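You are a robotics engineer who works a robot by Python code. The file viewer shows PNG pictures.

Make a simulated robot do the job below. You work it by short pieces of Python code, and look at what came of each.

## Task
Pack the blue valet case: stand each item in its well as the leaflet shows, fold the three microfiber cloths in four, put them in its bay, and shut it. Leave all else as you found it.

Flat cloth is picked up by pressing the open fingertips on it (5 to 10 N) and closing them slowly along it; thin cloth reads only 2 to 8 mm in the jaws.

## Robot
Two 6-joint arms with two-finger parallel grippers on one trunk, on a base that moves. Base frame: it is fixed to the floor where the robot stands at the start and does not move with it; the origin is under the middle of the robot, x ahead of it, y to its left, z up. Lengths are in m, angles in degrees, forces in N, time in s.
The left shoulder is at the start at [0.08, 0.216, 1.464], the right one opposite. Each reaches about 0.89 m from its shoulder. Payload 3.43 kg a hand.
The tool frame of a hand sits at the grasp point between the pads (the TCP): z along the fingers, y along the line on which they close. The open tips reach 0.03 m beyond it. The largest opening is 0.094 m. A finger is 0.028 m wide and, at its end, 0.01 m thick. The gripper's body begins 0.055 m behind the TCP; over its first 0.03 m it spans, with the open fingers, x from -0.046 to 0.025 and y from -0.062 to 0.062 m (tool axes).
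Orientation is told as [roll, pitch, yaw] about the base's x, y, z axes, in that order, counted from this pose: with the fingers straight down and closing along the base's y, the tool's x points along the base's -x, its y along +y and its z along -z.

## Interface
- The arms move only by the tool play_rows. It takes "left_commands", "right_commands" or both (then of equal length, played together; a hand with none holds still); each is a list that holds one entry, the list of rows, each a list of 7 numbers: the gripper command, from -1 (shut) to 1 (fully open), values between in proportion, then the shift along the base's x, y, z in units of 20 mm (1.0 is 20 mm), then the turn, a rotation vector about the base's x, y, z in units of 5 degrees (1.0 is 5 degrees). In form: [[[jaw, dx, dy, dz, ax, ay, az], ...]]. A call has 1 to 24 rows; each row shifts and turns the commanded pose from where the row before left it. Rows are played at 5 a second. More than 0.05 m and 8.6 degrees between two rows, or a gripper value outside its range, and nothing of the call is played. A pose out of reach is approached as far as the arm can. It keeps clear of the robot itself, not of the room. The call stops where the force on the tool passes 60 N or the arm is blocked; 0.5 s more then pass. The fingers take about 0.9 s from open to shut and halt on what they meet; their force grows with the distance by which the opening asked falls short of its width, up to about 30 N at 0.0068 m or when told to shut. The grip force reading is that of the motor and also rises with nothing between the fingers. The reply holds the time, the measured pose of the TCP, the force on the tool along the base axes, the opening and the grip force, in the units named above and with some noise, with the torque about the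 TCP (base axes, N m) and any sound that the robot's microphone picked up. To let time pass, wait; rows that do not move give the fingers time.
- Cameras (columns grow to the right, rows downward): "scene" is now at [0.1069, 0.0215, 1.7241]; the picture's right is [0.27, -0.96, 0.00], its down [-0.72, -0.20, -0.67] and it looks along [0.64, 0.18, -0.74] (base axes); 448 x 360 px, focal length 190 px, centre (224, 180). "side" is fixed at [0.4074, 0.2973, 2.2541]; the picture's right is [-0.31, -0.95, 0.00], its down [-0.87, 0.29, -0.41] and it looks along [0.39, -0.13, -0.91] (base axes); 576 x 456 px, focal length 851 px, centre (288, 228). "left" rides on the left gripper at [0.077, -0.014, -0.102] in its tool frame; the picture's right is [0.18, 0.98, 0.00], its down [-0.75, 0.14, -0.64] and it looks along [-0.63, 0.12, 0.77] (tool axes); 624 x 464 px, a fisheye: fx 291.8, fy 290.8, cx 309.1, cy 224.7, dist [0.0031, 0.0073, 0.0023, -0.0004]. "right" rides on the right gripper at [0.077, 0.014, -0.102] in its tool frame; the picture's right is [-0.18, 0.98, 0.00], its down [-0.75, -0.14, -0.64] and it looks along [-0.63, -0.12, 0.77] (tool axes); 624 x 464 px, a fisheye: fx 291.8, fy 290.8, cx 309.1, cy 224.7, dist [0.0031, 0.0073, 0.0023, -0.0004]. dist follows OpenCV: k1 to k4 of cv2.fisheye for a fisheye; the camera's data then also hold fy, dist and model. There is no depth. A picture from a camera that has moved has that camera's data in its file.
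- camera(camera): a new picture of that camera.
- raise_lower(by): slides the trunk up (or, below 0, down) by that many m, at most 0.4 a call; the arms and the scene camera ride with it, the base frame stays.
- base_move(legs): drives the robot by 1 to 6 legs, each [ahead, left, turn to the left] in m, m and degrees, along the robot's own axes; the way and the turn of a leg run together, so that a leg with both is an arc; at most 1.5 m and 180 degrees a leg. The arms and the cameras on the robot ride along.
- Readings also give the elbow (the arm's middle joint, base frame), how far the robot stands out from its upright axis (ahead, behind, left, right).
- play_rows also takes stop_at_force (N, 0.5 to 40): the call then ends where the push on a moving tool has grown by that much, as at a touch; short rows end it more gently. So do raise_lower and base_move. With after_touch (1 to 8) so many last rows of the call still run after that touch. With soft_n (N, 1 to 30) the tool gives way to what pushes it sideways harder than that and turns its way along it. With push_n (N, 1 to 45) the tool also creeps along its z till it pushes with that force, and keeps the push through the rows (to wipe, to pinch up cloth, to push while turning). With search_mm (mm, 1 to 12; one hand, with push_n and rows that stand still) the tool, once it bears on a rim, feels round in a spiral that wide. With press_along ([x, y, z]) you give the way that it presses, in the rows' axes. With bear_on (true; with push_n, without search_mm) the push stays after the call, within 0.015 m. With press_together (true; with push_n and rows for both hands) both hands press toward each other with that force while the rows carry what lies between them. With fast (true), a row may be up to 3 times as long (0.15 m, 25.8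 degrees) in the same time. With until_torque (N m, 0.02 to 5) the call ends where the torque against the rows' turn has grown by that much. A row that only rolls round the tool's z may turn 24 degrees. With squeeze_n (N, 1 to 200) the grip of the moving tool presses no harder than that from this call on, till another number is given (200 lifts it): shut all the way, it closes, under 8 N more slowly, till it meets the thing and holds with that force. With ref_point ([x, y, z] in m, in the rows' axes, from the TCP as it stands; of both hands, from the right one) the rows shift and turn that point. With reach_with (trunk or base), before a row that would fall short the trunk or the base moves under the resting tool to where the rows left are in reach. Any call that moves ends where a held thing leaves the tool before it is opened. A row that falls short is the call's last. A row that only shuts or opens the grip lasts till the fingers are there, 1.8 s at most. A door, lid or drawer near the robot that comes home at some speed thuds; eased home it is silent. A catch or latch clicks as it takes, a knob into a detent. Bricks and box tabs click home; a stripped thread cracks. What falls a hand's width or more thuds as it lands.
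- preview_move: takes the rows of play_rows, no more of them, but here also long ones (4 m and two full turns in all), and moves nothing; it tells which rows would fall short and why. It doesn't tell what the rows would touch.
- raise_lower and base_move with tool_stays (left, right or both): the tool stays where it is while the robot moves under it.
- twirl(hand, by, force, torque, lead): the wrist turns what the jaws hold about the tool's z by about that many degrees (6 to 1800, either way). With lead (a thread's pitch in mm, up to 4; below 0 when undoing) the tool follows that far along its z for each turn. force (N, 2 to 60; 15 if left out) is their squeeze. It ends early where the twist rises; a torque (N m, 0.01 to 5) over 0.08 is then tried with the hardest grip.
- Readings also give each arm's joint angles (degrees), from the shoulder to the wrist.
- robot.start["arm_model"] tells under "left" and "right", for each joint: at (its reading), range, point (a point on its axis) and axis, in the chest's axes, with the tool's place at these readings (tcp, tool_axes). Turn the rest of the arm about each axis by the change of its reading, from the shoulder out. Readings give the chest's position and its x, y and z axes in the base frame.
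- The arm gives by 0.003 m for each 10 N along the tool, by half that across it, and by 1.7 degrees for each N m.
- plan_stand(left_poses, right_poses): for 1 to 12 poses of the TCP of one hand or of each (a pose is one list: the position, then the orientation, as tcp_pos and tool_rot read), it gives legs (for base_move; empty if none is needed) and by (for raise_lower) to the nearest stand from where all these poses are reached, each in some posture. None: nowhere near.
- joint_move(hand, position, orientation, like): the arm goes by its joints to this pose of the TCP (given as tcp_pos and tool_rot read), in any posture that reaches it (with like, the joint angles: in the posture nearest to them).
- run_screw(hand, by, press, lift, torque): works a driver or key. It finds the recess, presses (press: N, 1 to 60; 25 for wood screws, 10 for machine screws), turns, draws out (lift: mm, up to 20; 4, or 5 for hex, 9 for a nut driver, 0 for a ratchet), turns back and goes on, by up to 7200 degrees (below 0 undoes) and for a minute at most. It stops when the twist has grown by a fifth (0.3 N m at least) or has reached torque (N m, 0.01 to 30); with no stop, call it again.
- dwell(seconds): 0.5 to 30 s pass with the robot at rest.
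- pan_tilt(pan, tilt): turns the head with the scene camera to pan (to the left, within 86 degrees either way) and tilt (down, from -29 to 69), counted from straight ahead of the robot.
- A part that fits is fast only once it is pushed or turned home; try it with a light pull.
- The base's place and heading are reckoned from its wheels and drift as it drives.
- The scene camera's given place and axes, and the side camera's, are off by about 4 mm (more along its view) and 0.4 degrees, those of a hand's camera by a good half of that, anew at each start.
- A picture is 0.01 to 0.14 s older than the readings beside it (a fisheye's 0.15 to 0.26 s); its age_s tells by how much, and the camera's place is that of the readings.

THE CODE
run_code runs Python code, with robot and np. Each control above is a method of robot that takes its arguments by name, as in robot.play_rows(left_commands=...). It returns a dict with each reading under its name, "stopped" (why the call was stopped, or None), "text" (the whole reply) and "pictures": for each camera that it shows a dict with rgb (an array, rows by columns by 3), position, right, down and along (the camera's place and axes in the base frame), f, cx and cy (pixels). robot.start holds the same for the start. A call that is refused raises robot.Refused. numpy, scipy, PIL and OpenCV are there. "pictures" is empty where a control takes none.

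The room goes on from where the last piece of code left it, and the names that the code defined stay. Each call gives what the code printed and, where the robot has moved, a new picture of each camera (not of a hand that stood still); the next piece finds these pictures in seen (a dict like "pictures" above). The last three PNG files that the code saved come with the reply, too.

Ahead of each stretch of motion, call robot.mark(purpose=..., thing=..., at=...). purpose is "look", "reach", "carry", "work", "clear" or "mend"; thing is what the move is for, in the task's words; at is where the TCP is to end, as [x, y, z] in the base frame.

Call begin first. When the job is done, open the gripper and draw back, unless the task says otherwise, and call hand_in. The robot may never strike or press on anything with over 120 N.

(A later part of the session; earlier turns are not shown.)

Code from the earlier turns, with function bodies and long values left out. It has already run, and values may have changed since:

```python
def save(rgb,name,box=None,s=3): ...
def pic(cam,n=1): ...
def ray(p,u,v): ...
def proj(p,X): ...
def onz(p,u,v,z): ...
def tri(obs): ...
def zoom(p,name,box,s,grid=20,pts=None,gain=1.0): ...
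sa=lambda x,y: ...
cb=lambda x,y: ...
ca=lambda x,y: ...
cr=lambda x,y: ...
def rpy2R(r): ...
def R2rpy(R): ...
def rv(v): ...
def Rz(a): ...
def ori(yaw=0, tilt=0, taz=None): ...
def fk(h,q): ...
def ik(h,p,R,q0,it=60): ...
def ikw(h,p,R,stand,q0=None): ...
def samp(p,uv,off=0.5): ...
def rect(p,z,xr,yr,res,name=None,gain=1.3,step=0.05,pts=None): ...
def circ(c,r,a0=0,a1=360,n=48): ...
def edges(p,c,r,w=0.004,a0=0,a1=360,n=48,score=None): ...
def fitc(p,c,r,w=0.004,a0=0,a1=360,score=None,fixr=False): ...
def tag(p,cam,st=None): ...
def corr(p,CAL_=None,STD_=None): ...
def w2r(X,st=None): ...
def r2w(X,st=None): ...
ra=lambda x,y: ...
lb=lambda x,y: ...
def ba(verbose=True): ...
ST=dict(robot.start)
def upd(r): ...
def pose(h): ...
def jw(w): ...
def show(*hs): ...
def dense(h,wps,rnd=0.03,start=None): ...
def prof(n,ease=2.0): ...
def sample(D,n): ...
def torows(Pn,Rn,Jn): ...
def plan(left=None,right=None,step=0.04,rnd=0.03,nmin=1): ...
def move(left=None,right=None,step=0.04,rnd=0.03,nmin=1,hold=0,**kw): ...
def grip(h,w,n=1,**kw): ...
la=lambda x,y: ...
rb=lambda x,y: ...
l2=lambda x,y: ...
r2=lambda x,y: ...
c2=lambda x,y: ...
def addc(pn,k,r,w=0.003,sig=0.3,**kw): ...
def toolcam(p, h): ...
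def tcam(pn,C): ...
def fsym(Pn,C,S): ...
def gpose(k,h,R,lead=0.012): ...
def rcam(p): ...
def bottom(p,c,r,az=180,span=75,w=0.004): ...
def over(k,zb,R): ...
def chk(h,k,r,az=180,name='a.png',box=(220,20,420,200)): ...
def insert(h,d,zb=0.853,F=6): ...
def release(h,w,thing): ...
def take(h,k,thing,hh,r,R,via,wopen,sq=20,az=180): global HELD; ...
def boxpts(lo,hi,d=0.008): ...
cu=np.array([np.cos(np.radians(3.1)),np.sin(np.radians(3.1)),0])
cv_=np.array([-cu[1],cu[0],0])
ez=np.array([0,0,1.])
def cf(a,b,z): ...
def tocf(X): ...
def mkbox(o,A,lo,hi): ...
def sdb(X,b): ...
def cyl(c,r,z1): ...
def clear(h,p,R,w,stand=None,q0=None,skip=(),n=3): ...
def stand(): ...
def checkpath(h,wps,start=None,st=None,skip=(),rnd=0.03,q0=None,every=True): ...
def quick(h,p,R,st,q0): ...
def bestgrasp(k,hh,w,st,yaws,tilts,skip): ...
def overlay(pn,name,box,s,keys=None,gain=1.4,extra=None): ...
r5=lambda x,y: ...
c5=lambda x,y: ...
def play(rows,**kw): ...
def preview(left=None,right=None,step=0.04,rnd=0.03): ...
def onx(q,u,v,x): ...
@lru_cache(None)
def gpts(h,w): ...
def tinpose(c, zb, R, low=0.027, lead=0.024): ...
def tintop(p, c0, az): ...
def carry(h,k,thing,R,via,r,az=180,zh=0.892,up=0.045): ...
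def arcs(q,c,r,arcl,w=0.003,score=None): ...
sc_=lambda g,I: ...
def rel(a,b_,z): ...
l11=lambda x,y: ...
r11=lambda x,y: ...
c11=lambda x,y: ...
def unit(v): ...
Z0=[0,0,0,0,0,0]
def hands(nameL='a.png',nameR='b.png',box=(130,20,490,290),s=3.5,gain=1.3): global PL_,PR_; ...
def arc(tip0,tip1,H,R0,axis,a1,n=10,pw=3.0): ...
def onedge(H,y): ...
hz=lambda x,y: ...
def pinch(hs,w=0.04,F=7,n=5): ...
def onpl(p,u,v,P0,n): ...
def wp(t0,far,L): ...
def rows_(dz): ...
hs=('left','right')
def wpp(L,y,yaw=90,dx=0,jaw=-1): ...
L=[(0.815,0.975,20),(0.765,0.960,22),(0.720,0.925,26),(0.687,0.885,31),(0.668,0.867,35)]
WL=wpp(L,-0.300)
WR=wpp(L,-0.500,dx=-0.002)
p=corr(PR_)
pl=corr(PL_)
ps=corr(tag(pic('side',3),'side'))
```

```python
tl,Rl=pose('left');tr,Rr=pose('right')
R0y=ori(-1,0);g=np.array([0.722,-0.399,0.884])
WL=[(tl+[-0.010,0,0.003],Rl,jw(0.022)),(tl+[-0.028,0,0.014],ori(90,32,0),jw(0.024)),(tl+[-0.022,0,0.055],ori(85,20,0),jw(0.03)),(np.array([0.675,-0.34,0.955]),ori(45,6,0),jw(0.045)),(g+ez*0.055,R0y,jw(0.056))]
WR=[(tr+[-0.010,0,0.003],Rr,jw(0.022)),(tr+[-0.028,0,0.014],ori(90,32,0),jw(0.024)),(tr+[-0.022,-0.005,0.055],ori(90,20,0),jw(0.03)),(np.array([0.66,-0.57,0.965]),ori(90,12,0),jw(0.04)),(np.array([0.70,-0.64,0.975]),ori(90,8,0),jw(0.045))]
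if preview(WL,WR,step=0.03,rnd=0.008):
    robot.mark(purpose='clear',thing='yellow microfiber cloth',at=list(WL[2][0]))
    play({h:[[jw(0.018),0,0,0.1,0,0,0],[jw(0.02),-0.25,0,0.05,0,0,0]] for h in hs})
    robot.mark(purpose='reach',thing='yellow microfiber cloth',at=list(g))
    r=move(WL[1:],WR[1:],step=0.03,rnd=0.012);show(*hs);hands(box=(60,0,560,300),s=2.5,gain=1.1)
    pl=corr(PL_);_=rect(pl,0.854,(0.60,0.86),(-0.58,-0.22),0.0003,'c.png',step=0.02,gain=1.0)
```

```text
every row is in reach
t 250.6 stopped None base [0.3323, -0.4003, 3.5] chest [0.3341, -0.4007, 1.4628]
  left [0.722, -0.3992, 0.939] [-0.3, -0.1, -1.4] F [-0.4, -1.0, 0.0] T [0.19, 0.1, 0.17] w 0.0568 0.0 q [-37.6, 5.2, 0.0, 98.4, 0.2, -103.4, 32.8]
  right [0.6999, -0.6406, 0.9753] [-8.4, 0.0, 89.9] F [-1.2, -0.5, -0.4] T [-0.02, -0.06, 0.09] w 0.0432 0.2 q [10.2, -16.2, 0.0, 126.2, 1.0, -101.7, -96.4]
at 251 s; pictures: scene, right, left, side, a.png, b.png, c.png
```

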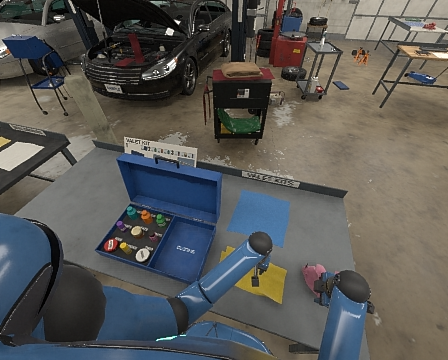

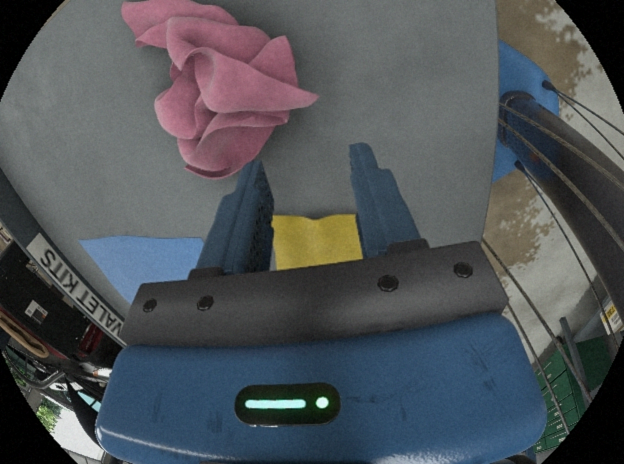

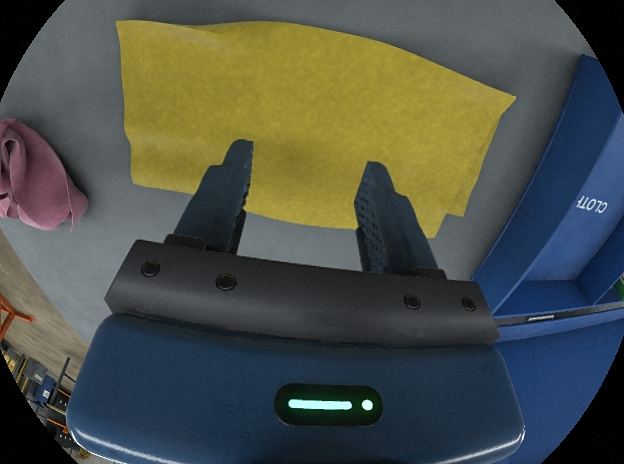

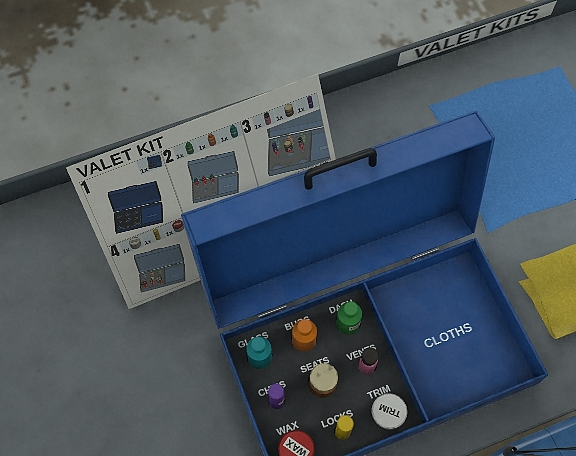

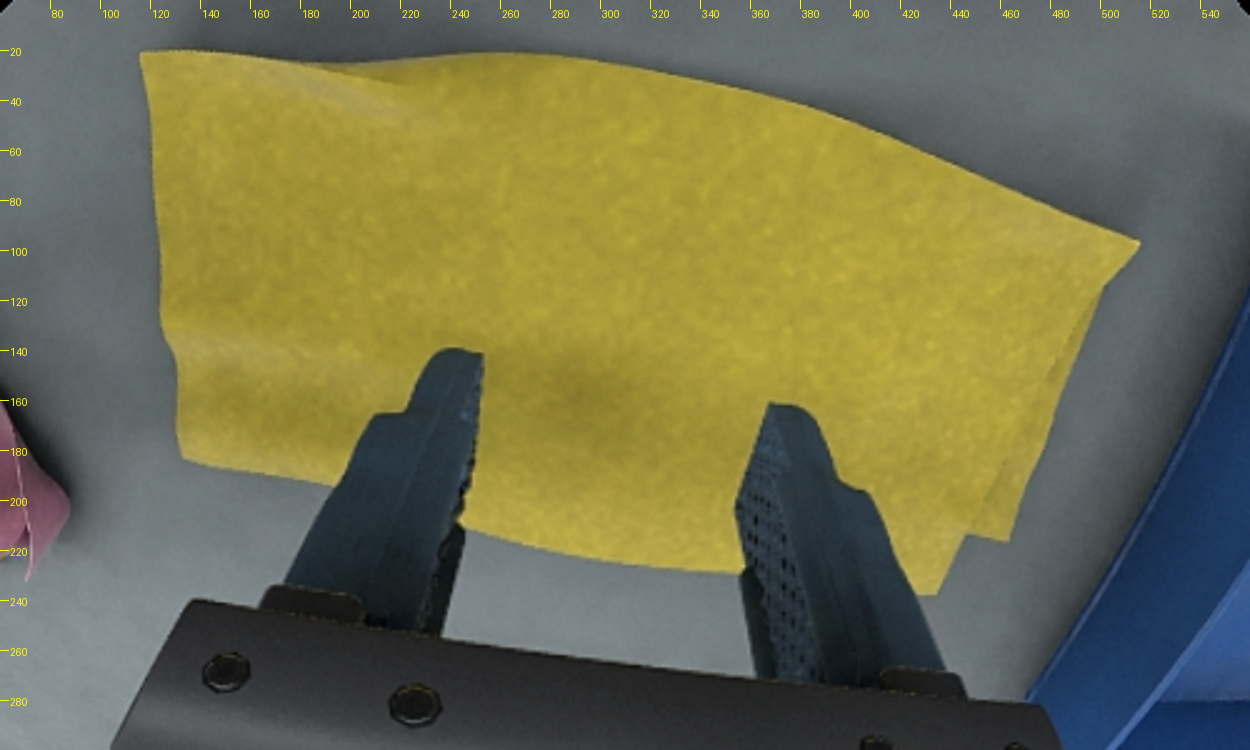

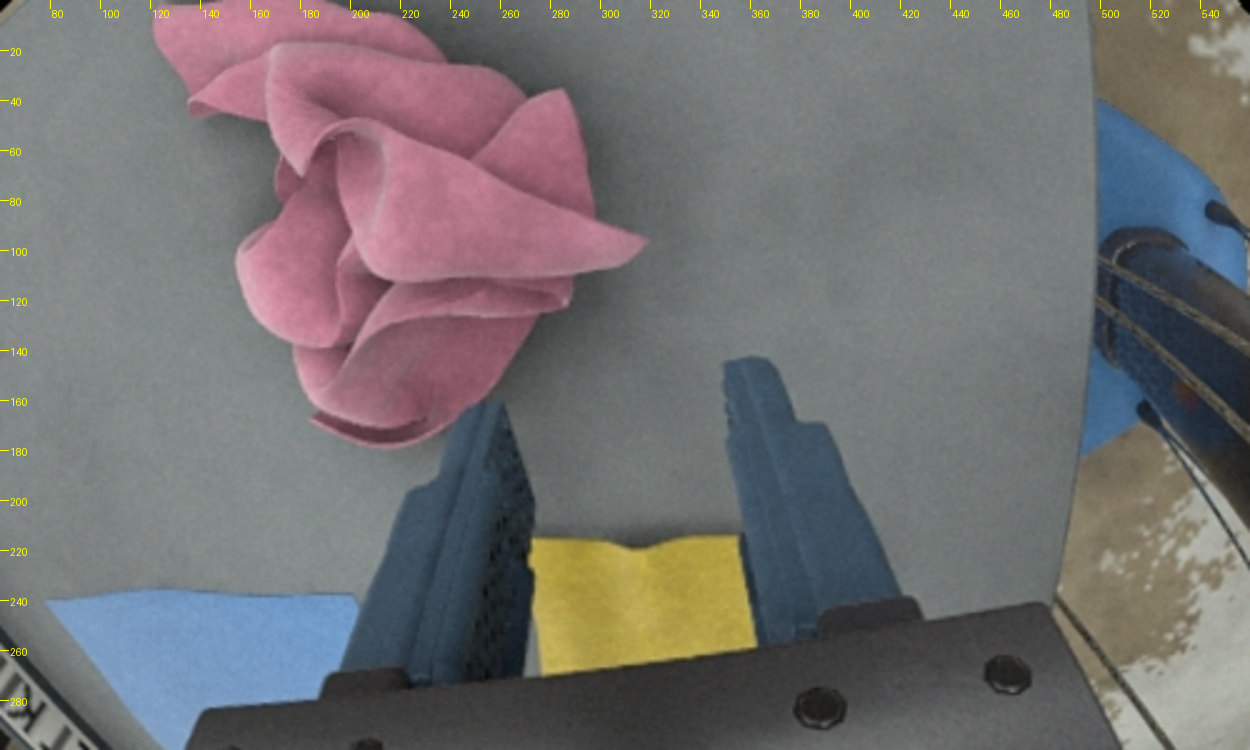

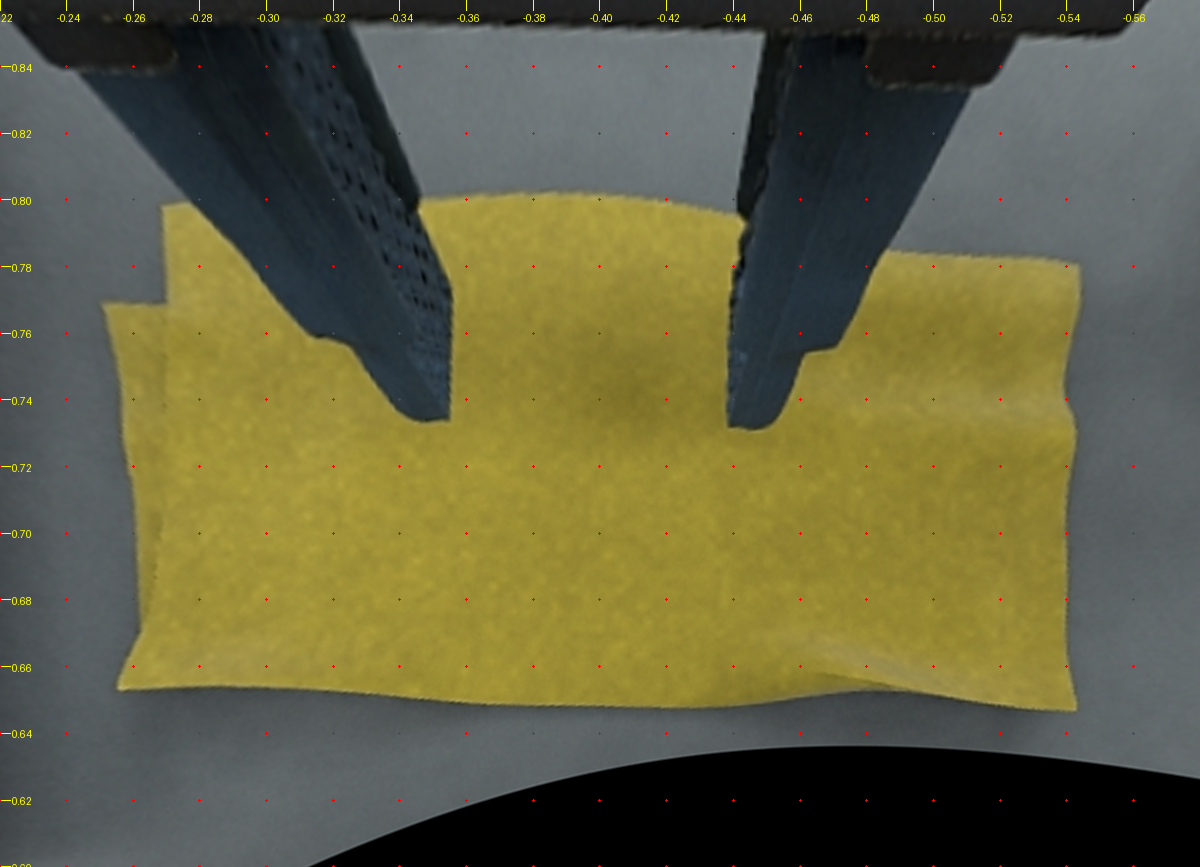

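```python
PK1=tag(pic('right',4),'right');PKs=tag(pic('scene',6),'scene');PK1l=PL_
g=np.array([0.718,-0.400,0.8835]);R0y=ori(-2,0)
robot.mark(purpose='reach',thing='yellow microfiber cloth',at=list(g))
r=move([(g,R0y,jw(0.056))],step=0.02);show('left')
r=play({'left':[[jw(0.056)]+Z0]*4},push_n=8);show('left')
r=play({'left':[[jw(w)]+Z0 for w in (0.044,0.032,0.02,0.0)]});show('left')
PL_=tag(pic('left',2),'left');pl=corr(PL_);zoom(PL_,'a.png',(0,0,624,300),2,gain=1.1)
_=rect(pl,0.854,(0.60,0.86),(-0.58,-0.22),0.0003,'c.png',step=0.02,gain=1.0)
```

```text
t 251.8 stopped None base [0.3323, -0.4003, 3.5] chest [0.3341, -0.4007, 1.4628]
  left [0.7174, -0.4007, 0.8833] [0.3, 0.2, -1.9] F [0.3, 0.2, 1.5] T [-0.03, 0.13, -0.02] w 0.0568 0.1 q [-38.3, 4.8, 0.0, 88.9, -0.2, -94.0, 33.0]
t 253.2 stopped None base [0.3323, -0.4003, 3.5] chest [0.3335, -0.4007, 1.4628]
  left [0.7177, -0.4013, 0.8814] [0.1, 0.0, -1.9] F [0.2, -0.7, 6.8] T [0.08, 0.35, 0.07] w 0.0555 0.0 q [-38.2, 4.8, 0.0, 88.5, -0.1, -93.5, 33.0]
t 255.6 stopped None base [0.3324, -0.4003, 3.5] chest [0.3335, -0.4005, 1.4629]
  left [0.7181, -0.4007, 0.8817] [0.1, -0.2, -2.0] F [0.6, 0.4, 7.3] T [0.27, 0.28, 0.03] w 0.009 29.8 q [-38.2, 4.7, 0.0, 88.7, -0.2, -93.3, 32.9]
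at 256 s; pictures: scene, left, side, a.png, c.png
```

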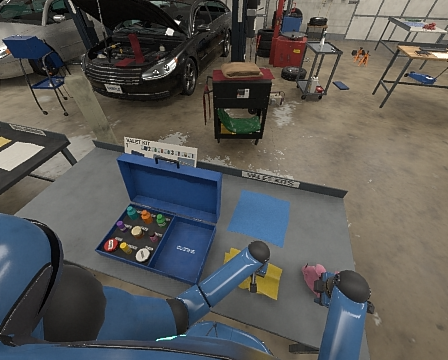

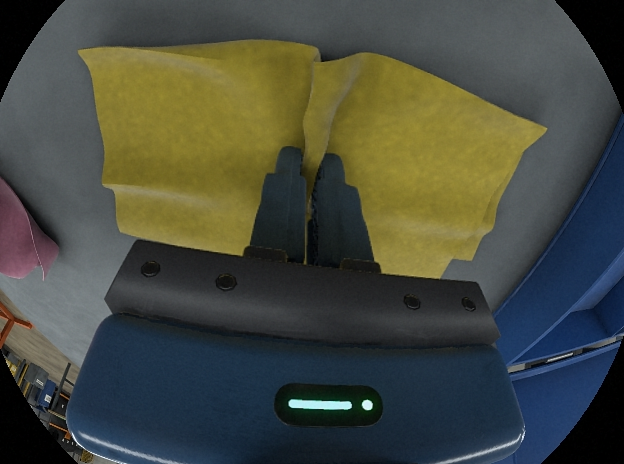

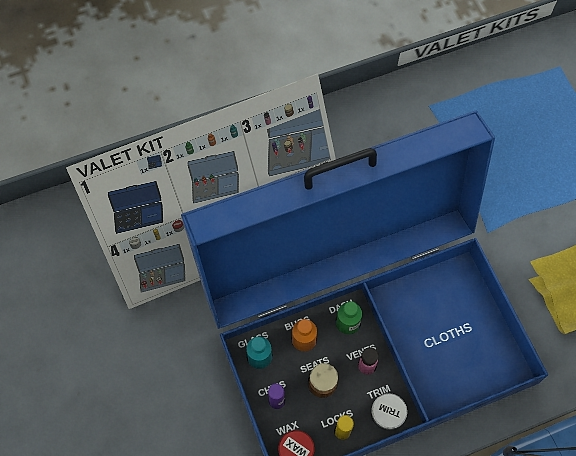

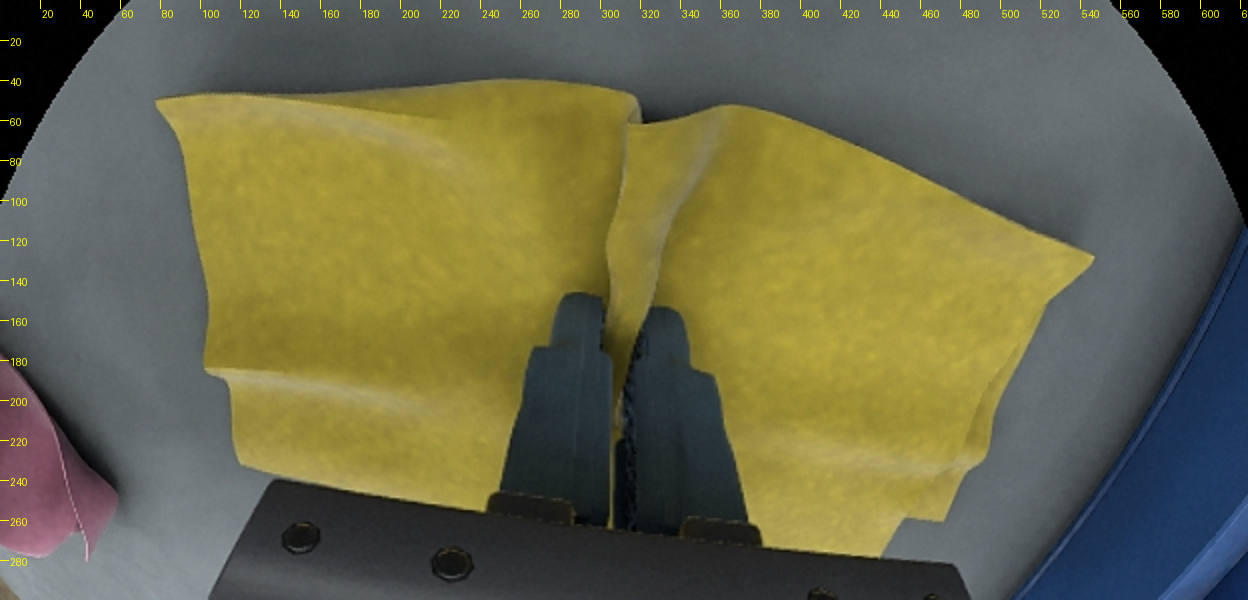

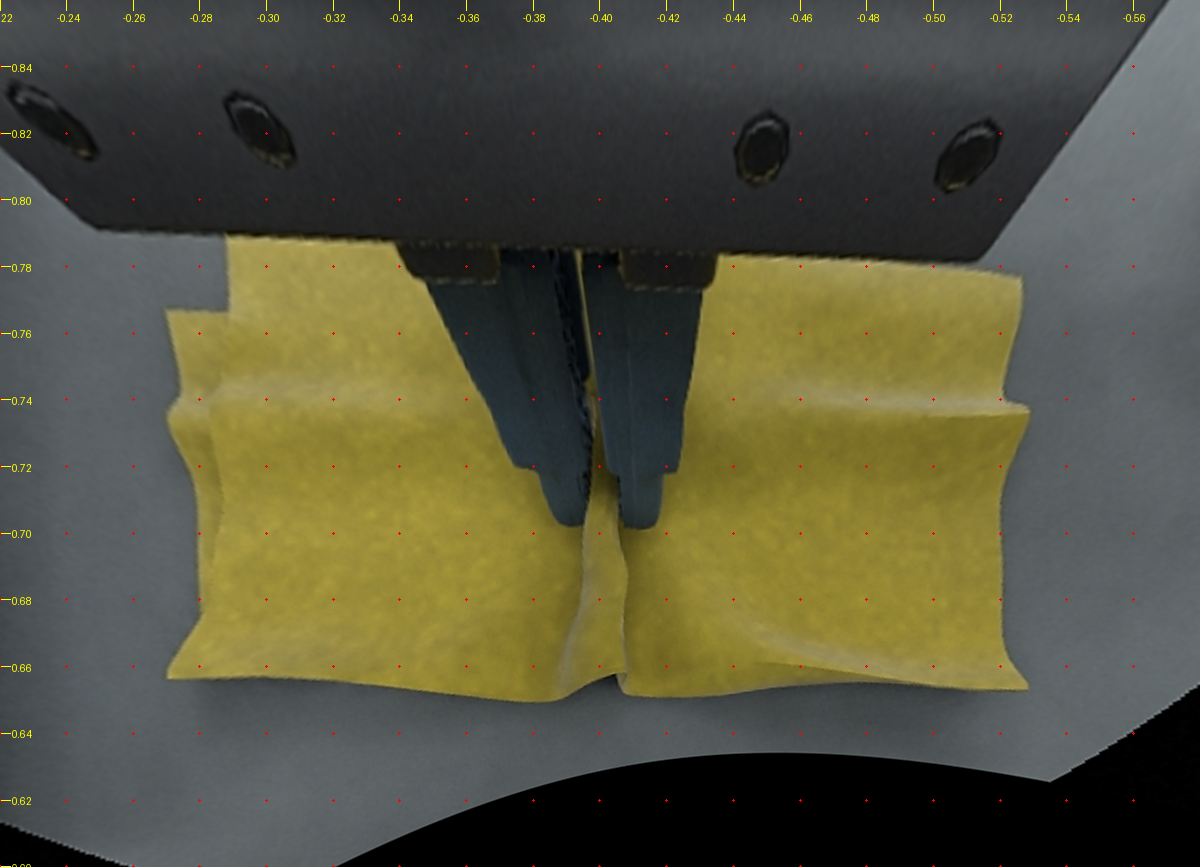

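```python
def tw(tip,yaw,tilt,taz=3.1,jaw=-1):
    R=ori(yaw,tilt,taz);return (np.array(tip,float)-R[:,2]*.03,R,jaw)
print(cf(0,0,0.9),cu,cv_,np.degrees(np.arctan2(cu[1],cu[0])))
W1=[tw((0.718,-0.40,0.90),-2,0),tw((0.72,-0.40,0.96),0,5),tw((0.735,-0.39,1.015),20,15),tw((0.755,-0.34,1.04),50,22)]
W2=[tw(cf(-0.07,-0.25,1.048),80,25),tw(cf(-0.045,-0.135,1.042),93.1,24)]
checkpath('left',W1+W2)
if preview(W1+W2):
    robot.mark(purpose='work',thing='yellow microfiber cloth',at=list(W1[-1][0]))
    r=move(W1,step=0.025,rnd=0.02);show('left')
    PL_=tag(pic('left',1),'left');zoom(PL_,'a.png',(130,0,490,270),3,gain=1.1)
    ps=pic('side',1);zoom(ps,'b.png',(440,180,576,340),6,gain=1.2)
    PR_=pic('right',1);zoom(PR_,'c.png',(200,150,450,300),4,gain=1.2)
```

```text
[0.8405 0.0422 0.9   ] [0.9985 0.0541 0.    ] [-0.0541  0.9985  0.    ] 3.1
n 33 max ik err 0.0002 end q [  11.    0.    0.  126.    5. -102.   80.] max|q6| 110.0 max dq 5.0
   ((-0.002, 'fing', 'table'), 0, array([ 0.718, -0.401,  0.882]), array([-38.,   5.,   0.,  89.,  -0., -93.,  33.]), np.float64(0.0))
   ((0.069, 'fing', 'lid'), 33, array([ 0.791, -0.096,  1.069]), array([  11.,    0.,    0.,  126.,    5., -102.,   80.]), np.float64(0.0001))
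every row is in reach
t 259.5 stopped None base [0.3323, -0.4003, 3.5] chest [0.334, -0.4006, 1.4628]
  left [0.7431, -0.3404, 1.0651] [-16.2, -14.6, 52.3] F [1.2, -1.3, 0.2] T [0.14, 0.35, 0.06] w 0.006 22.1 q [-35.0, -0.5, 0.0, 126.3, -12.8, -107.3, 76.1]
at 260 s; pictures: scene, left, side, a.png, b.png, c.png
```

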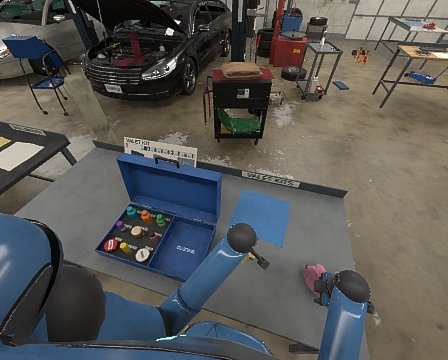

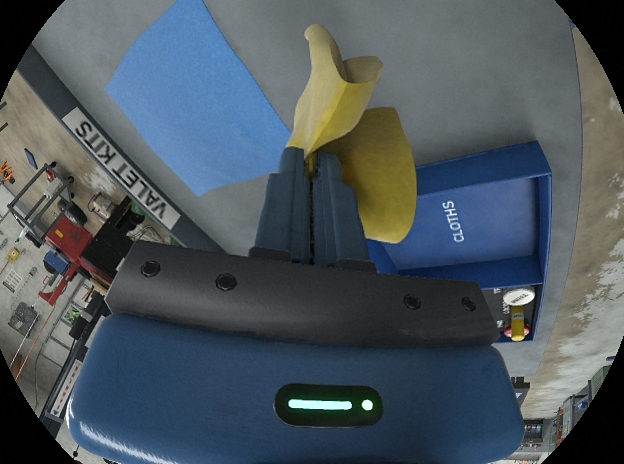

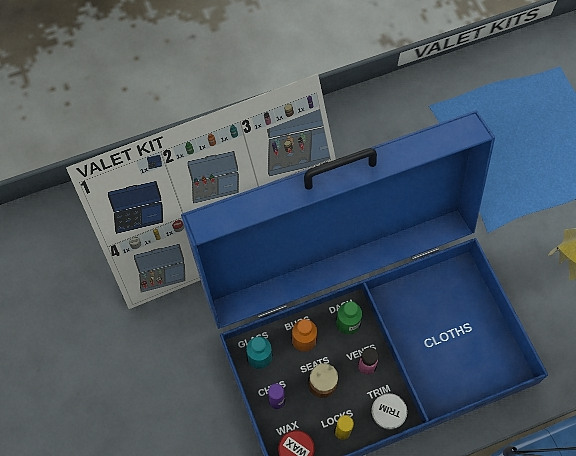

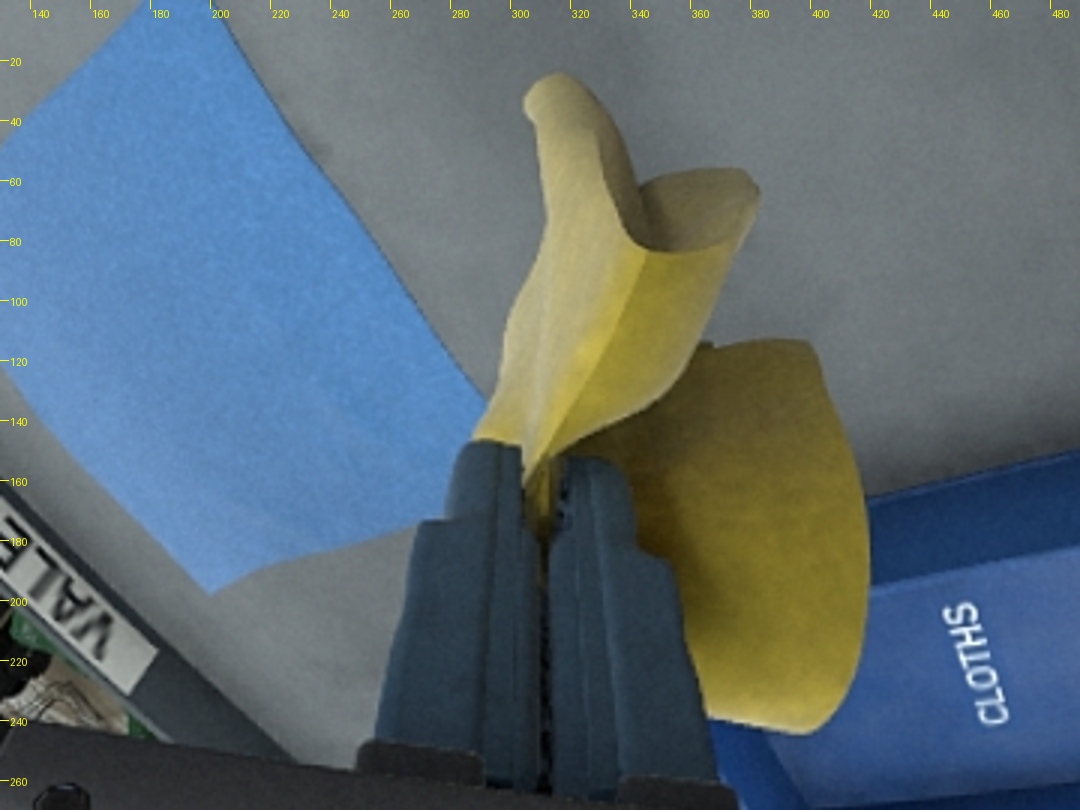

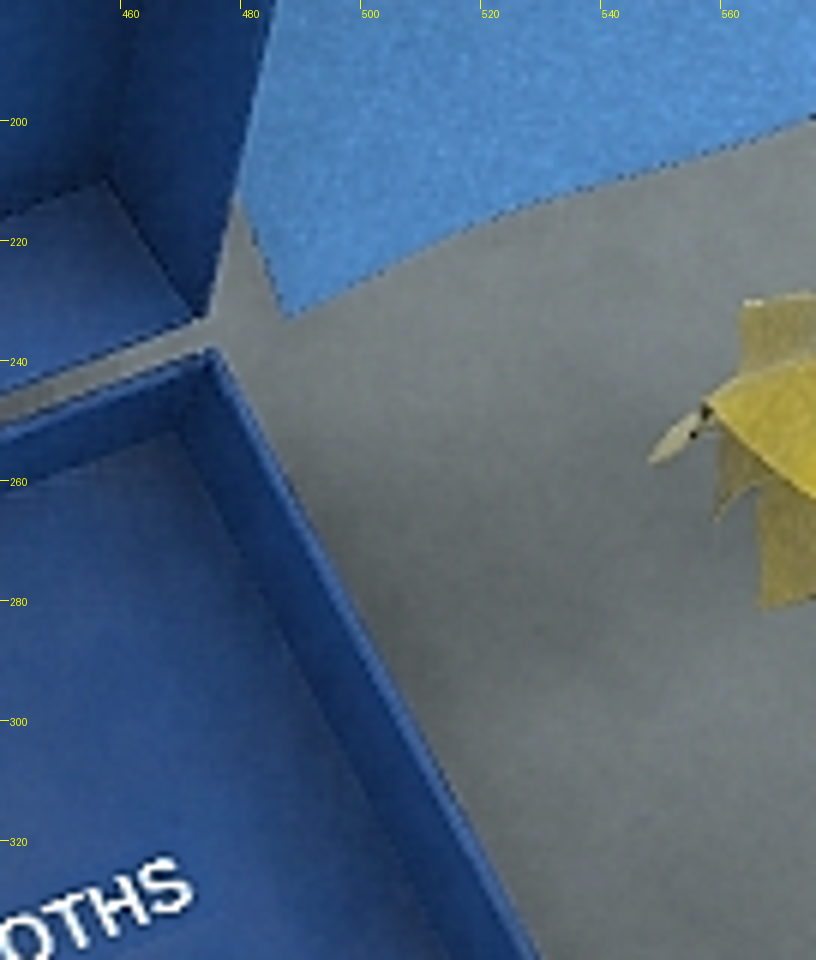

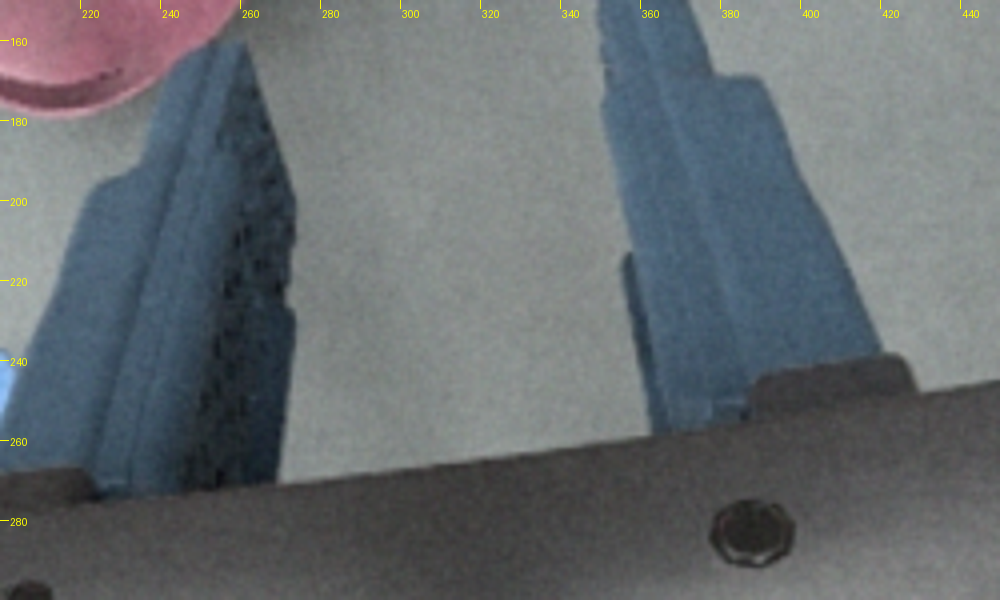

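```python
robot.mark(purpose='carry',thing='yellow microfiber cloth',at=list(W2[-1][0]))
r=move(W2,step=0.025,rnd=0.03);show('left')
PL_=tag(pic('left',1),'left');zoom(PL_,'a.png',(130,0,490,270),3,gain=1.1)
ps=pic('side',1);zoom(ps,'b.png',(350,180,576,420),4.5,gain=1.2)
sc=pic('scene',3);zoom(sc,'c.png',(130,180,260,310),8,gain=1.2)
```

```text
t 263.4 stopped None base [0.3323, -0.4003, 3.5] chest [0.3342, -0.4006, 1.4628]
  left [0.7918, -0.095, 1.0689] [-24.2, 0.0, 93.0] F [0.0, -2.8, 1.2] T [0.48, 0.15, 0.21] w 0.0035 30.3 q [11.5, 0.1, 0.0, 125.7, 5.0, -101.9, 80.2]
at 265 s; pictures: scene, left, side, a.png, b.png, c.png
```

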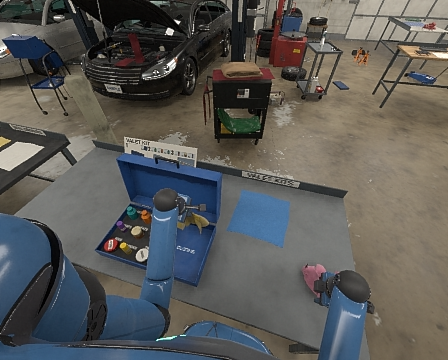

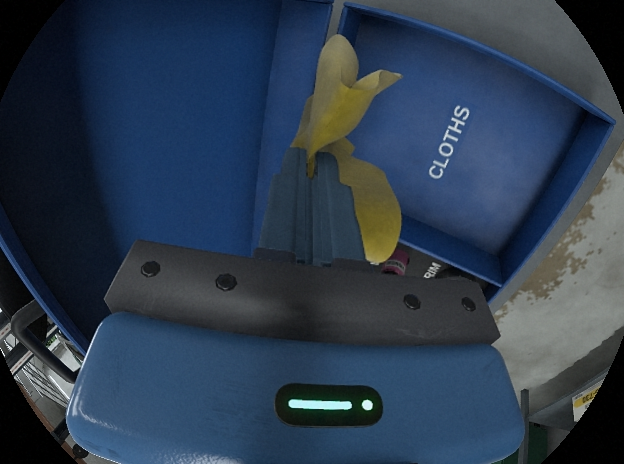

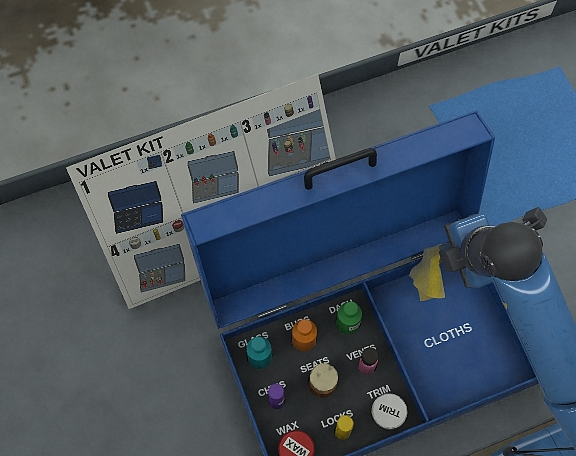

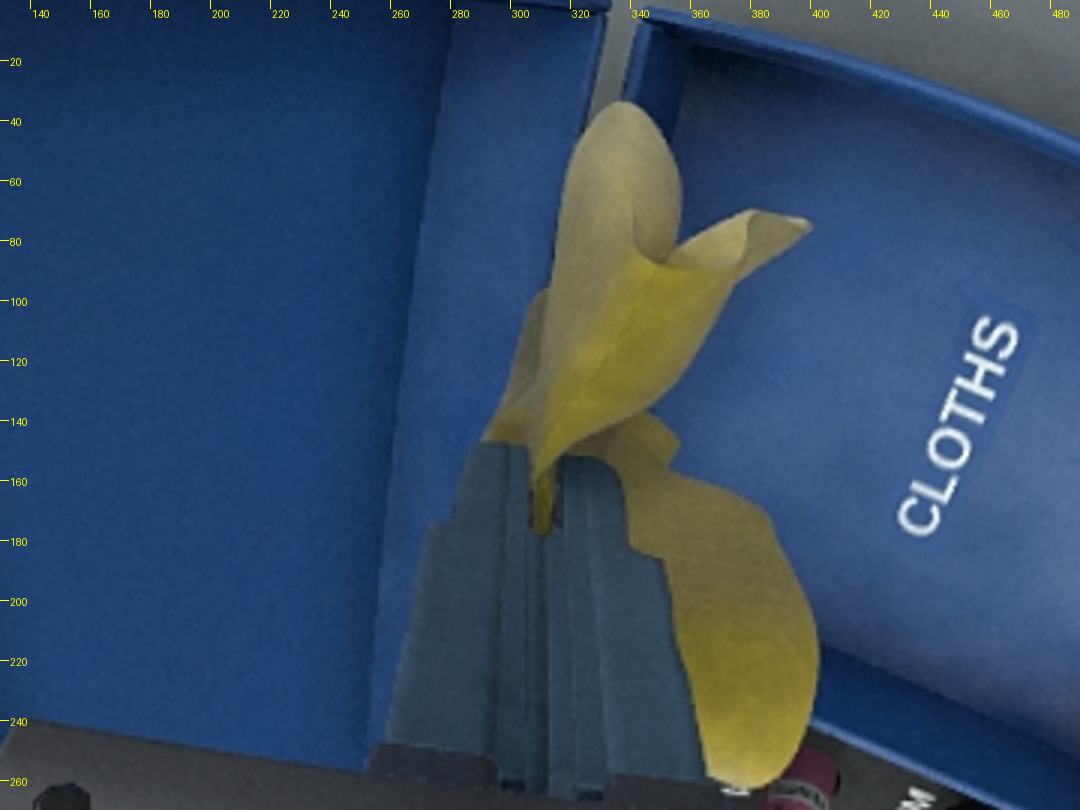

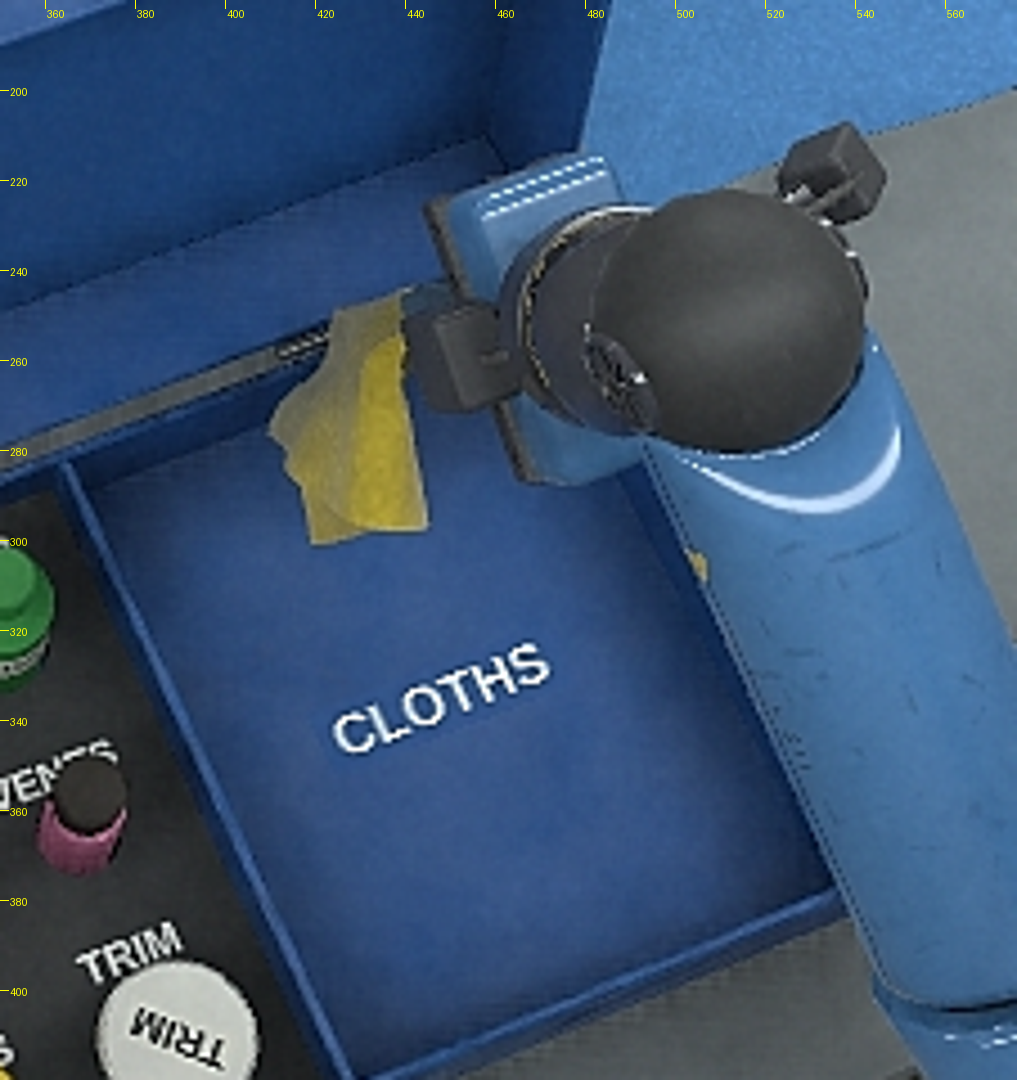

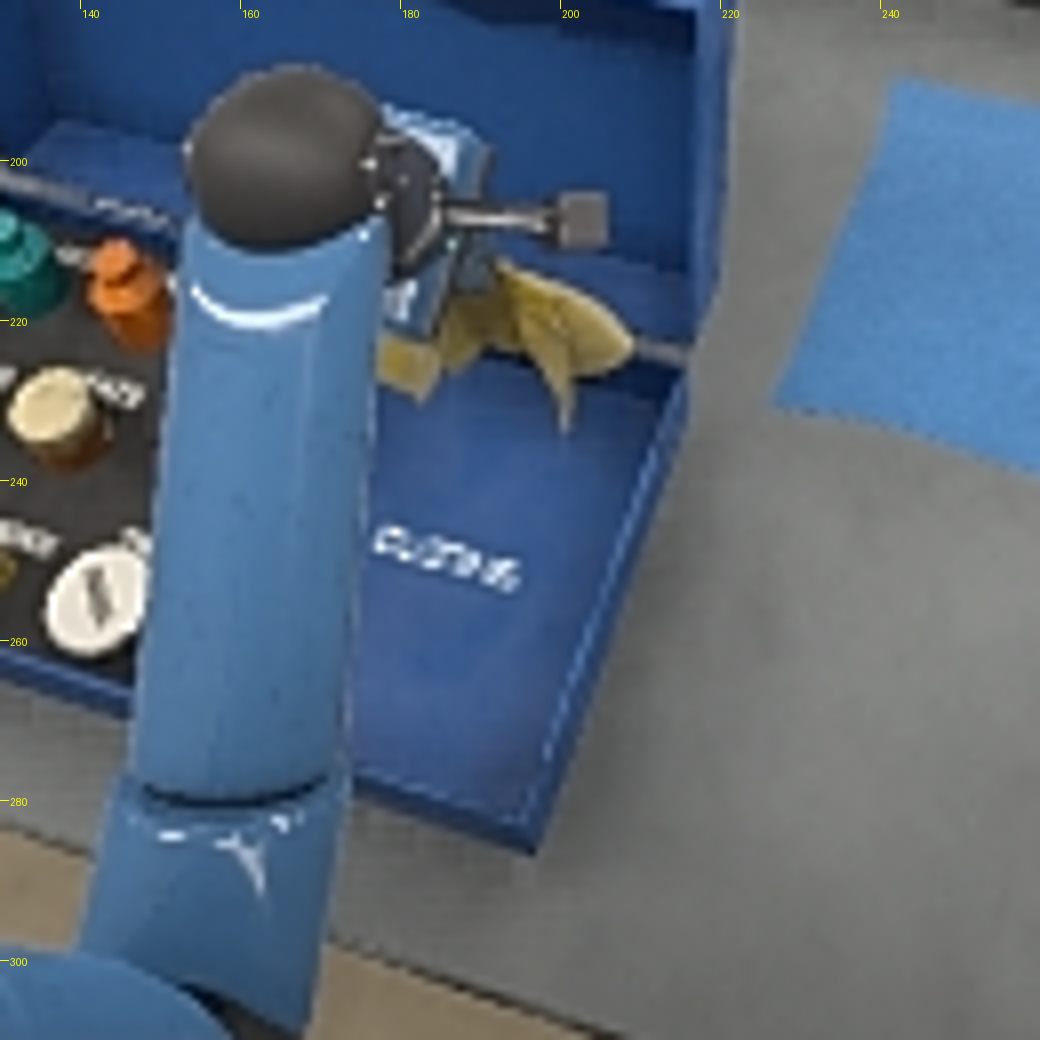

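```python
def bw(L,v=-0.13,jaw=-1): return [tw(cf(u,v,z),93.1,t,3.1,jaw) for u,z,t in L]
W3=bw([(-0.14,1.035,27),(-0.20,1.005,27),(-0.192,0.976,21),(-0.145,0.957,11)])
W4=bw([(-0.105,0.924,1),(-0.076,0.890,-9),(-0.062,0.877,-15)])
checkpath('left',W3+W4,rnd=0.015)
if preview(W3+W4,step=0.025,rnd=0.015):
    robot.mark(purpose='carry',thing='yellow microfiber cloth',at=list(W4[-1][0]))
    r=move(W3+W4,step=0.02,rnd=0.015);show('left')
    PL_=tag(pic('left',2),'left');zoom(PL_,'a.png',(200,0,624,300),2.8,gain=1.2)
    ps=pic('side',2);zoom(ps,'b.png',(350,220,576,430),5,gain=1.2)
```

```text
n 19 max ik err 0.0002 end q [   8.   16.    0.   77.   -2. -108.   81.] max|q6| 108.0 max dq 8.0
   ((-0.005, 'fore', 'lid'), 19, array([ 0.793, -0.091,  0.906]), array([   8.,   16.,    0.,   77.,   -2., -108.,   81.]), np.float64(0.0))
   ((0.045, 'fing', 'table'), 16, array([ 0.767, -0.092,  0.929]), array([  10.,    7.,    0.,   94.,   -1., -107.,   80.]), np.float64(0.0))
   ((0.067, 'fing', 'lid'), 0, array([ 0.792, -0.095,  1.069]), array([  11.,    0.,    0.,  125.,    5., -102.,   80.]), np.float64(0.0))
   ((0.084, 'fing', 'wallF'), 10, array([ 0.658, -0.098,  1.   ]), array([ 19., -22.,   0., 133.,   6., -94.,  72.]), np.float64(0.0))
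left hand would fall short: row 7, 8 (row 7: the arm would meet the robot's body; short by 0.018 m and 0.0 degrees; another posture of the arm reaches the last pose; with reach_with the robot looks for a place from which the rows are in reach)
at 265 s; pictures: scene, side
```

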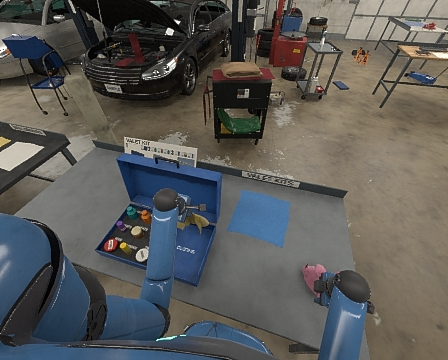

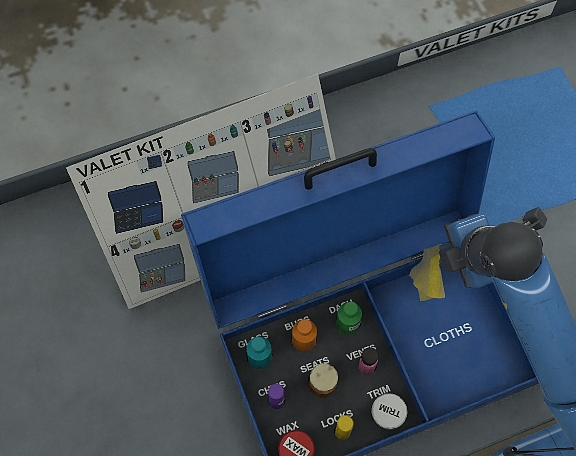

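```python
for (u0,t0) in [(-0.20,18),(-0.19,20),(-0.19,15),(-0.18,20)]:
    W3=bw([(-0.13,1.03,23),(u0,0.995,t0),(u0+0.005,0.974,t0-5),(-0.143,0.955,8)])
    W4=bw([(-0.105,0.922,1),(-0.078,0.890,-5),(-0.064,0.877,-8)])
    print(u0,t0);preview(W3+W4,step=0.025,rnd=0.012)
checkpath('left',W3+W4,rnd=0.012)
```

```text
-0.2 18
every row is in reach
-0.19 20
every row is in reach
-0.19 15
every row is in reach
-0.18 20
every row is in reach
n 16 max ik err 0.0001 end q [   9.   11.    0.   85.   -1. -104.   81.] max|q6| 106.0 max dq 8.0
   ((0.022, 'fing', 'table'), 16, array([ 0.788, -0.091,  0.907]), array([   9.,   11.,    0.,   85.,   -1., -104.,   81.]), np.float64(0.0))
   ((0.067, 'fing', 'lid'), 0, array([ 0.792, -0.095,  1.069]), array([  11.,    0.,    0.,  125.,    5., -102.,   80.]), np.float64(0.0))
   ((0.092, 'fing', 'wallF'), 8, array([ 0.664, -0.098,  1.007]), array([ 18., -19.,   0., 133.,   5., -99.,  73.]), np.float64(0.0))
   ((0.093, 'fing', 'wallR'), 10, array([ 0.701, -0.096,  0.984]), array([  14.,   -9.,    0.,  122.,    2., -105.,   77.]), np.float64(0.0))
at 265 s; pictures: scene, side
```

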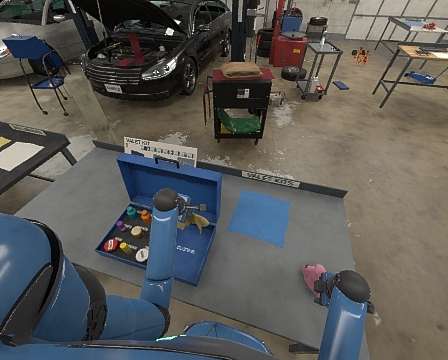

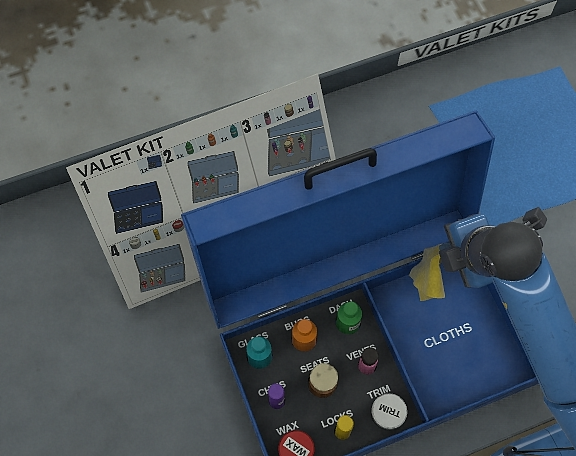

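```python
W3=bw([(-0.13,1.03,23),(-0.20,0.995,18),(-0.195,0.974,13),(-0.148,0.955,7)])
W4=bw([(-0.108,0.922,1),(-0.080,0.890,-5),(-0.066,0.877,-8)])
d,q,e=clear('left',W4[-1][0],W4[-1][1],0.03,stand(),ST['left_joint angles'],('table',),6);print(d)
if d[0][0]>0.015 and preview(W3+W4,step=0.025,rnd=0.012):
    robot.mark(purpose='carry',thing='yellow microfiber cloth',at=list(W4[-1][0]))
    r=move(W3+W4,step=0.02,rnd=0.012);show('left')
    PL_=tag(pic('left',2),'left');zoom(PL_,'a.png',(200,0,624,300),2.8,gain=1.2)
    ps=pic('side',2);zoom(ps,'b.png',(350,220,576,430),5,gain=1.2)
```

```text
[(0.023, 'body', 'lid'), (0.024, 'fing', 'wallB'), (0.027, 'fore', 'lid'), (0.034, 'wrist', 'lid'), (0.039, 'cam', 'lid'), (0.042, 'fing', 'lid')]
every row is in reach
t 269.0 stopped None base [0.3323, -0.4003, 3.5] chest [0.3343, -0.4007, 1.4628]
  left [0.7857, -0.0919, 0.9073] [7.9, -0.2, 93.0] F [0.7, 0.3, -0.6] T [0.07, 0.28, 0.02] w 0.0035 30.2 q [8.9, 10.5, 0.0, 85.7, -1.5, -103.9, 80.5]
at 269 s; pictures: scene, left, side, a.png, b.png
```

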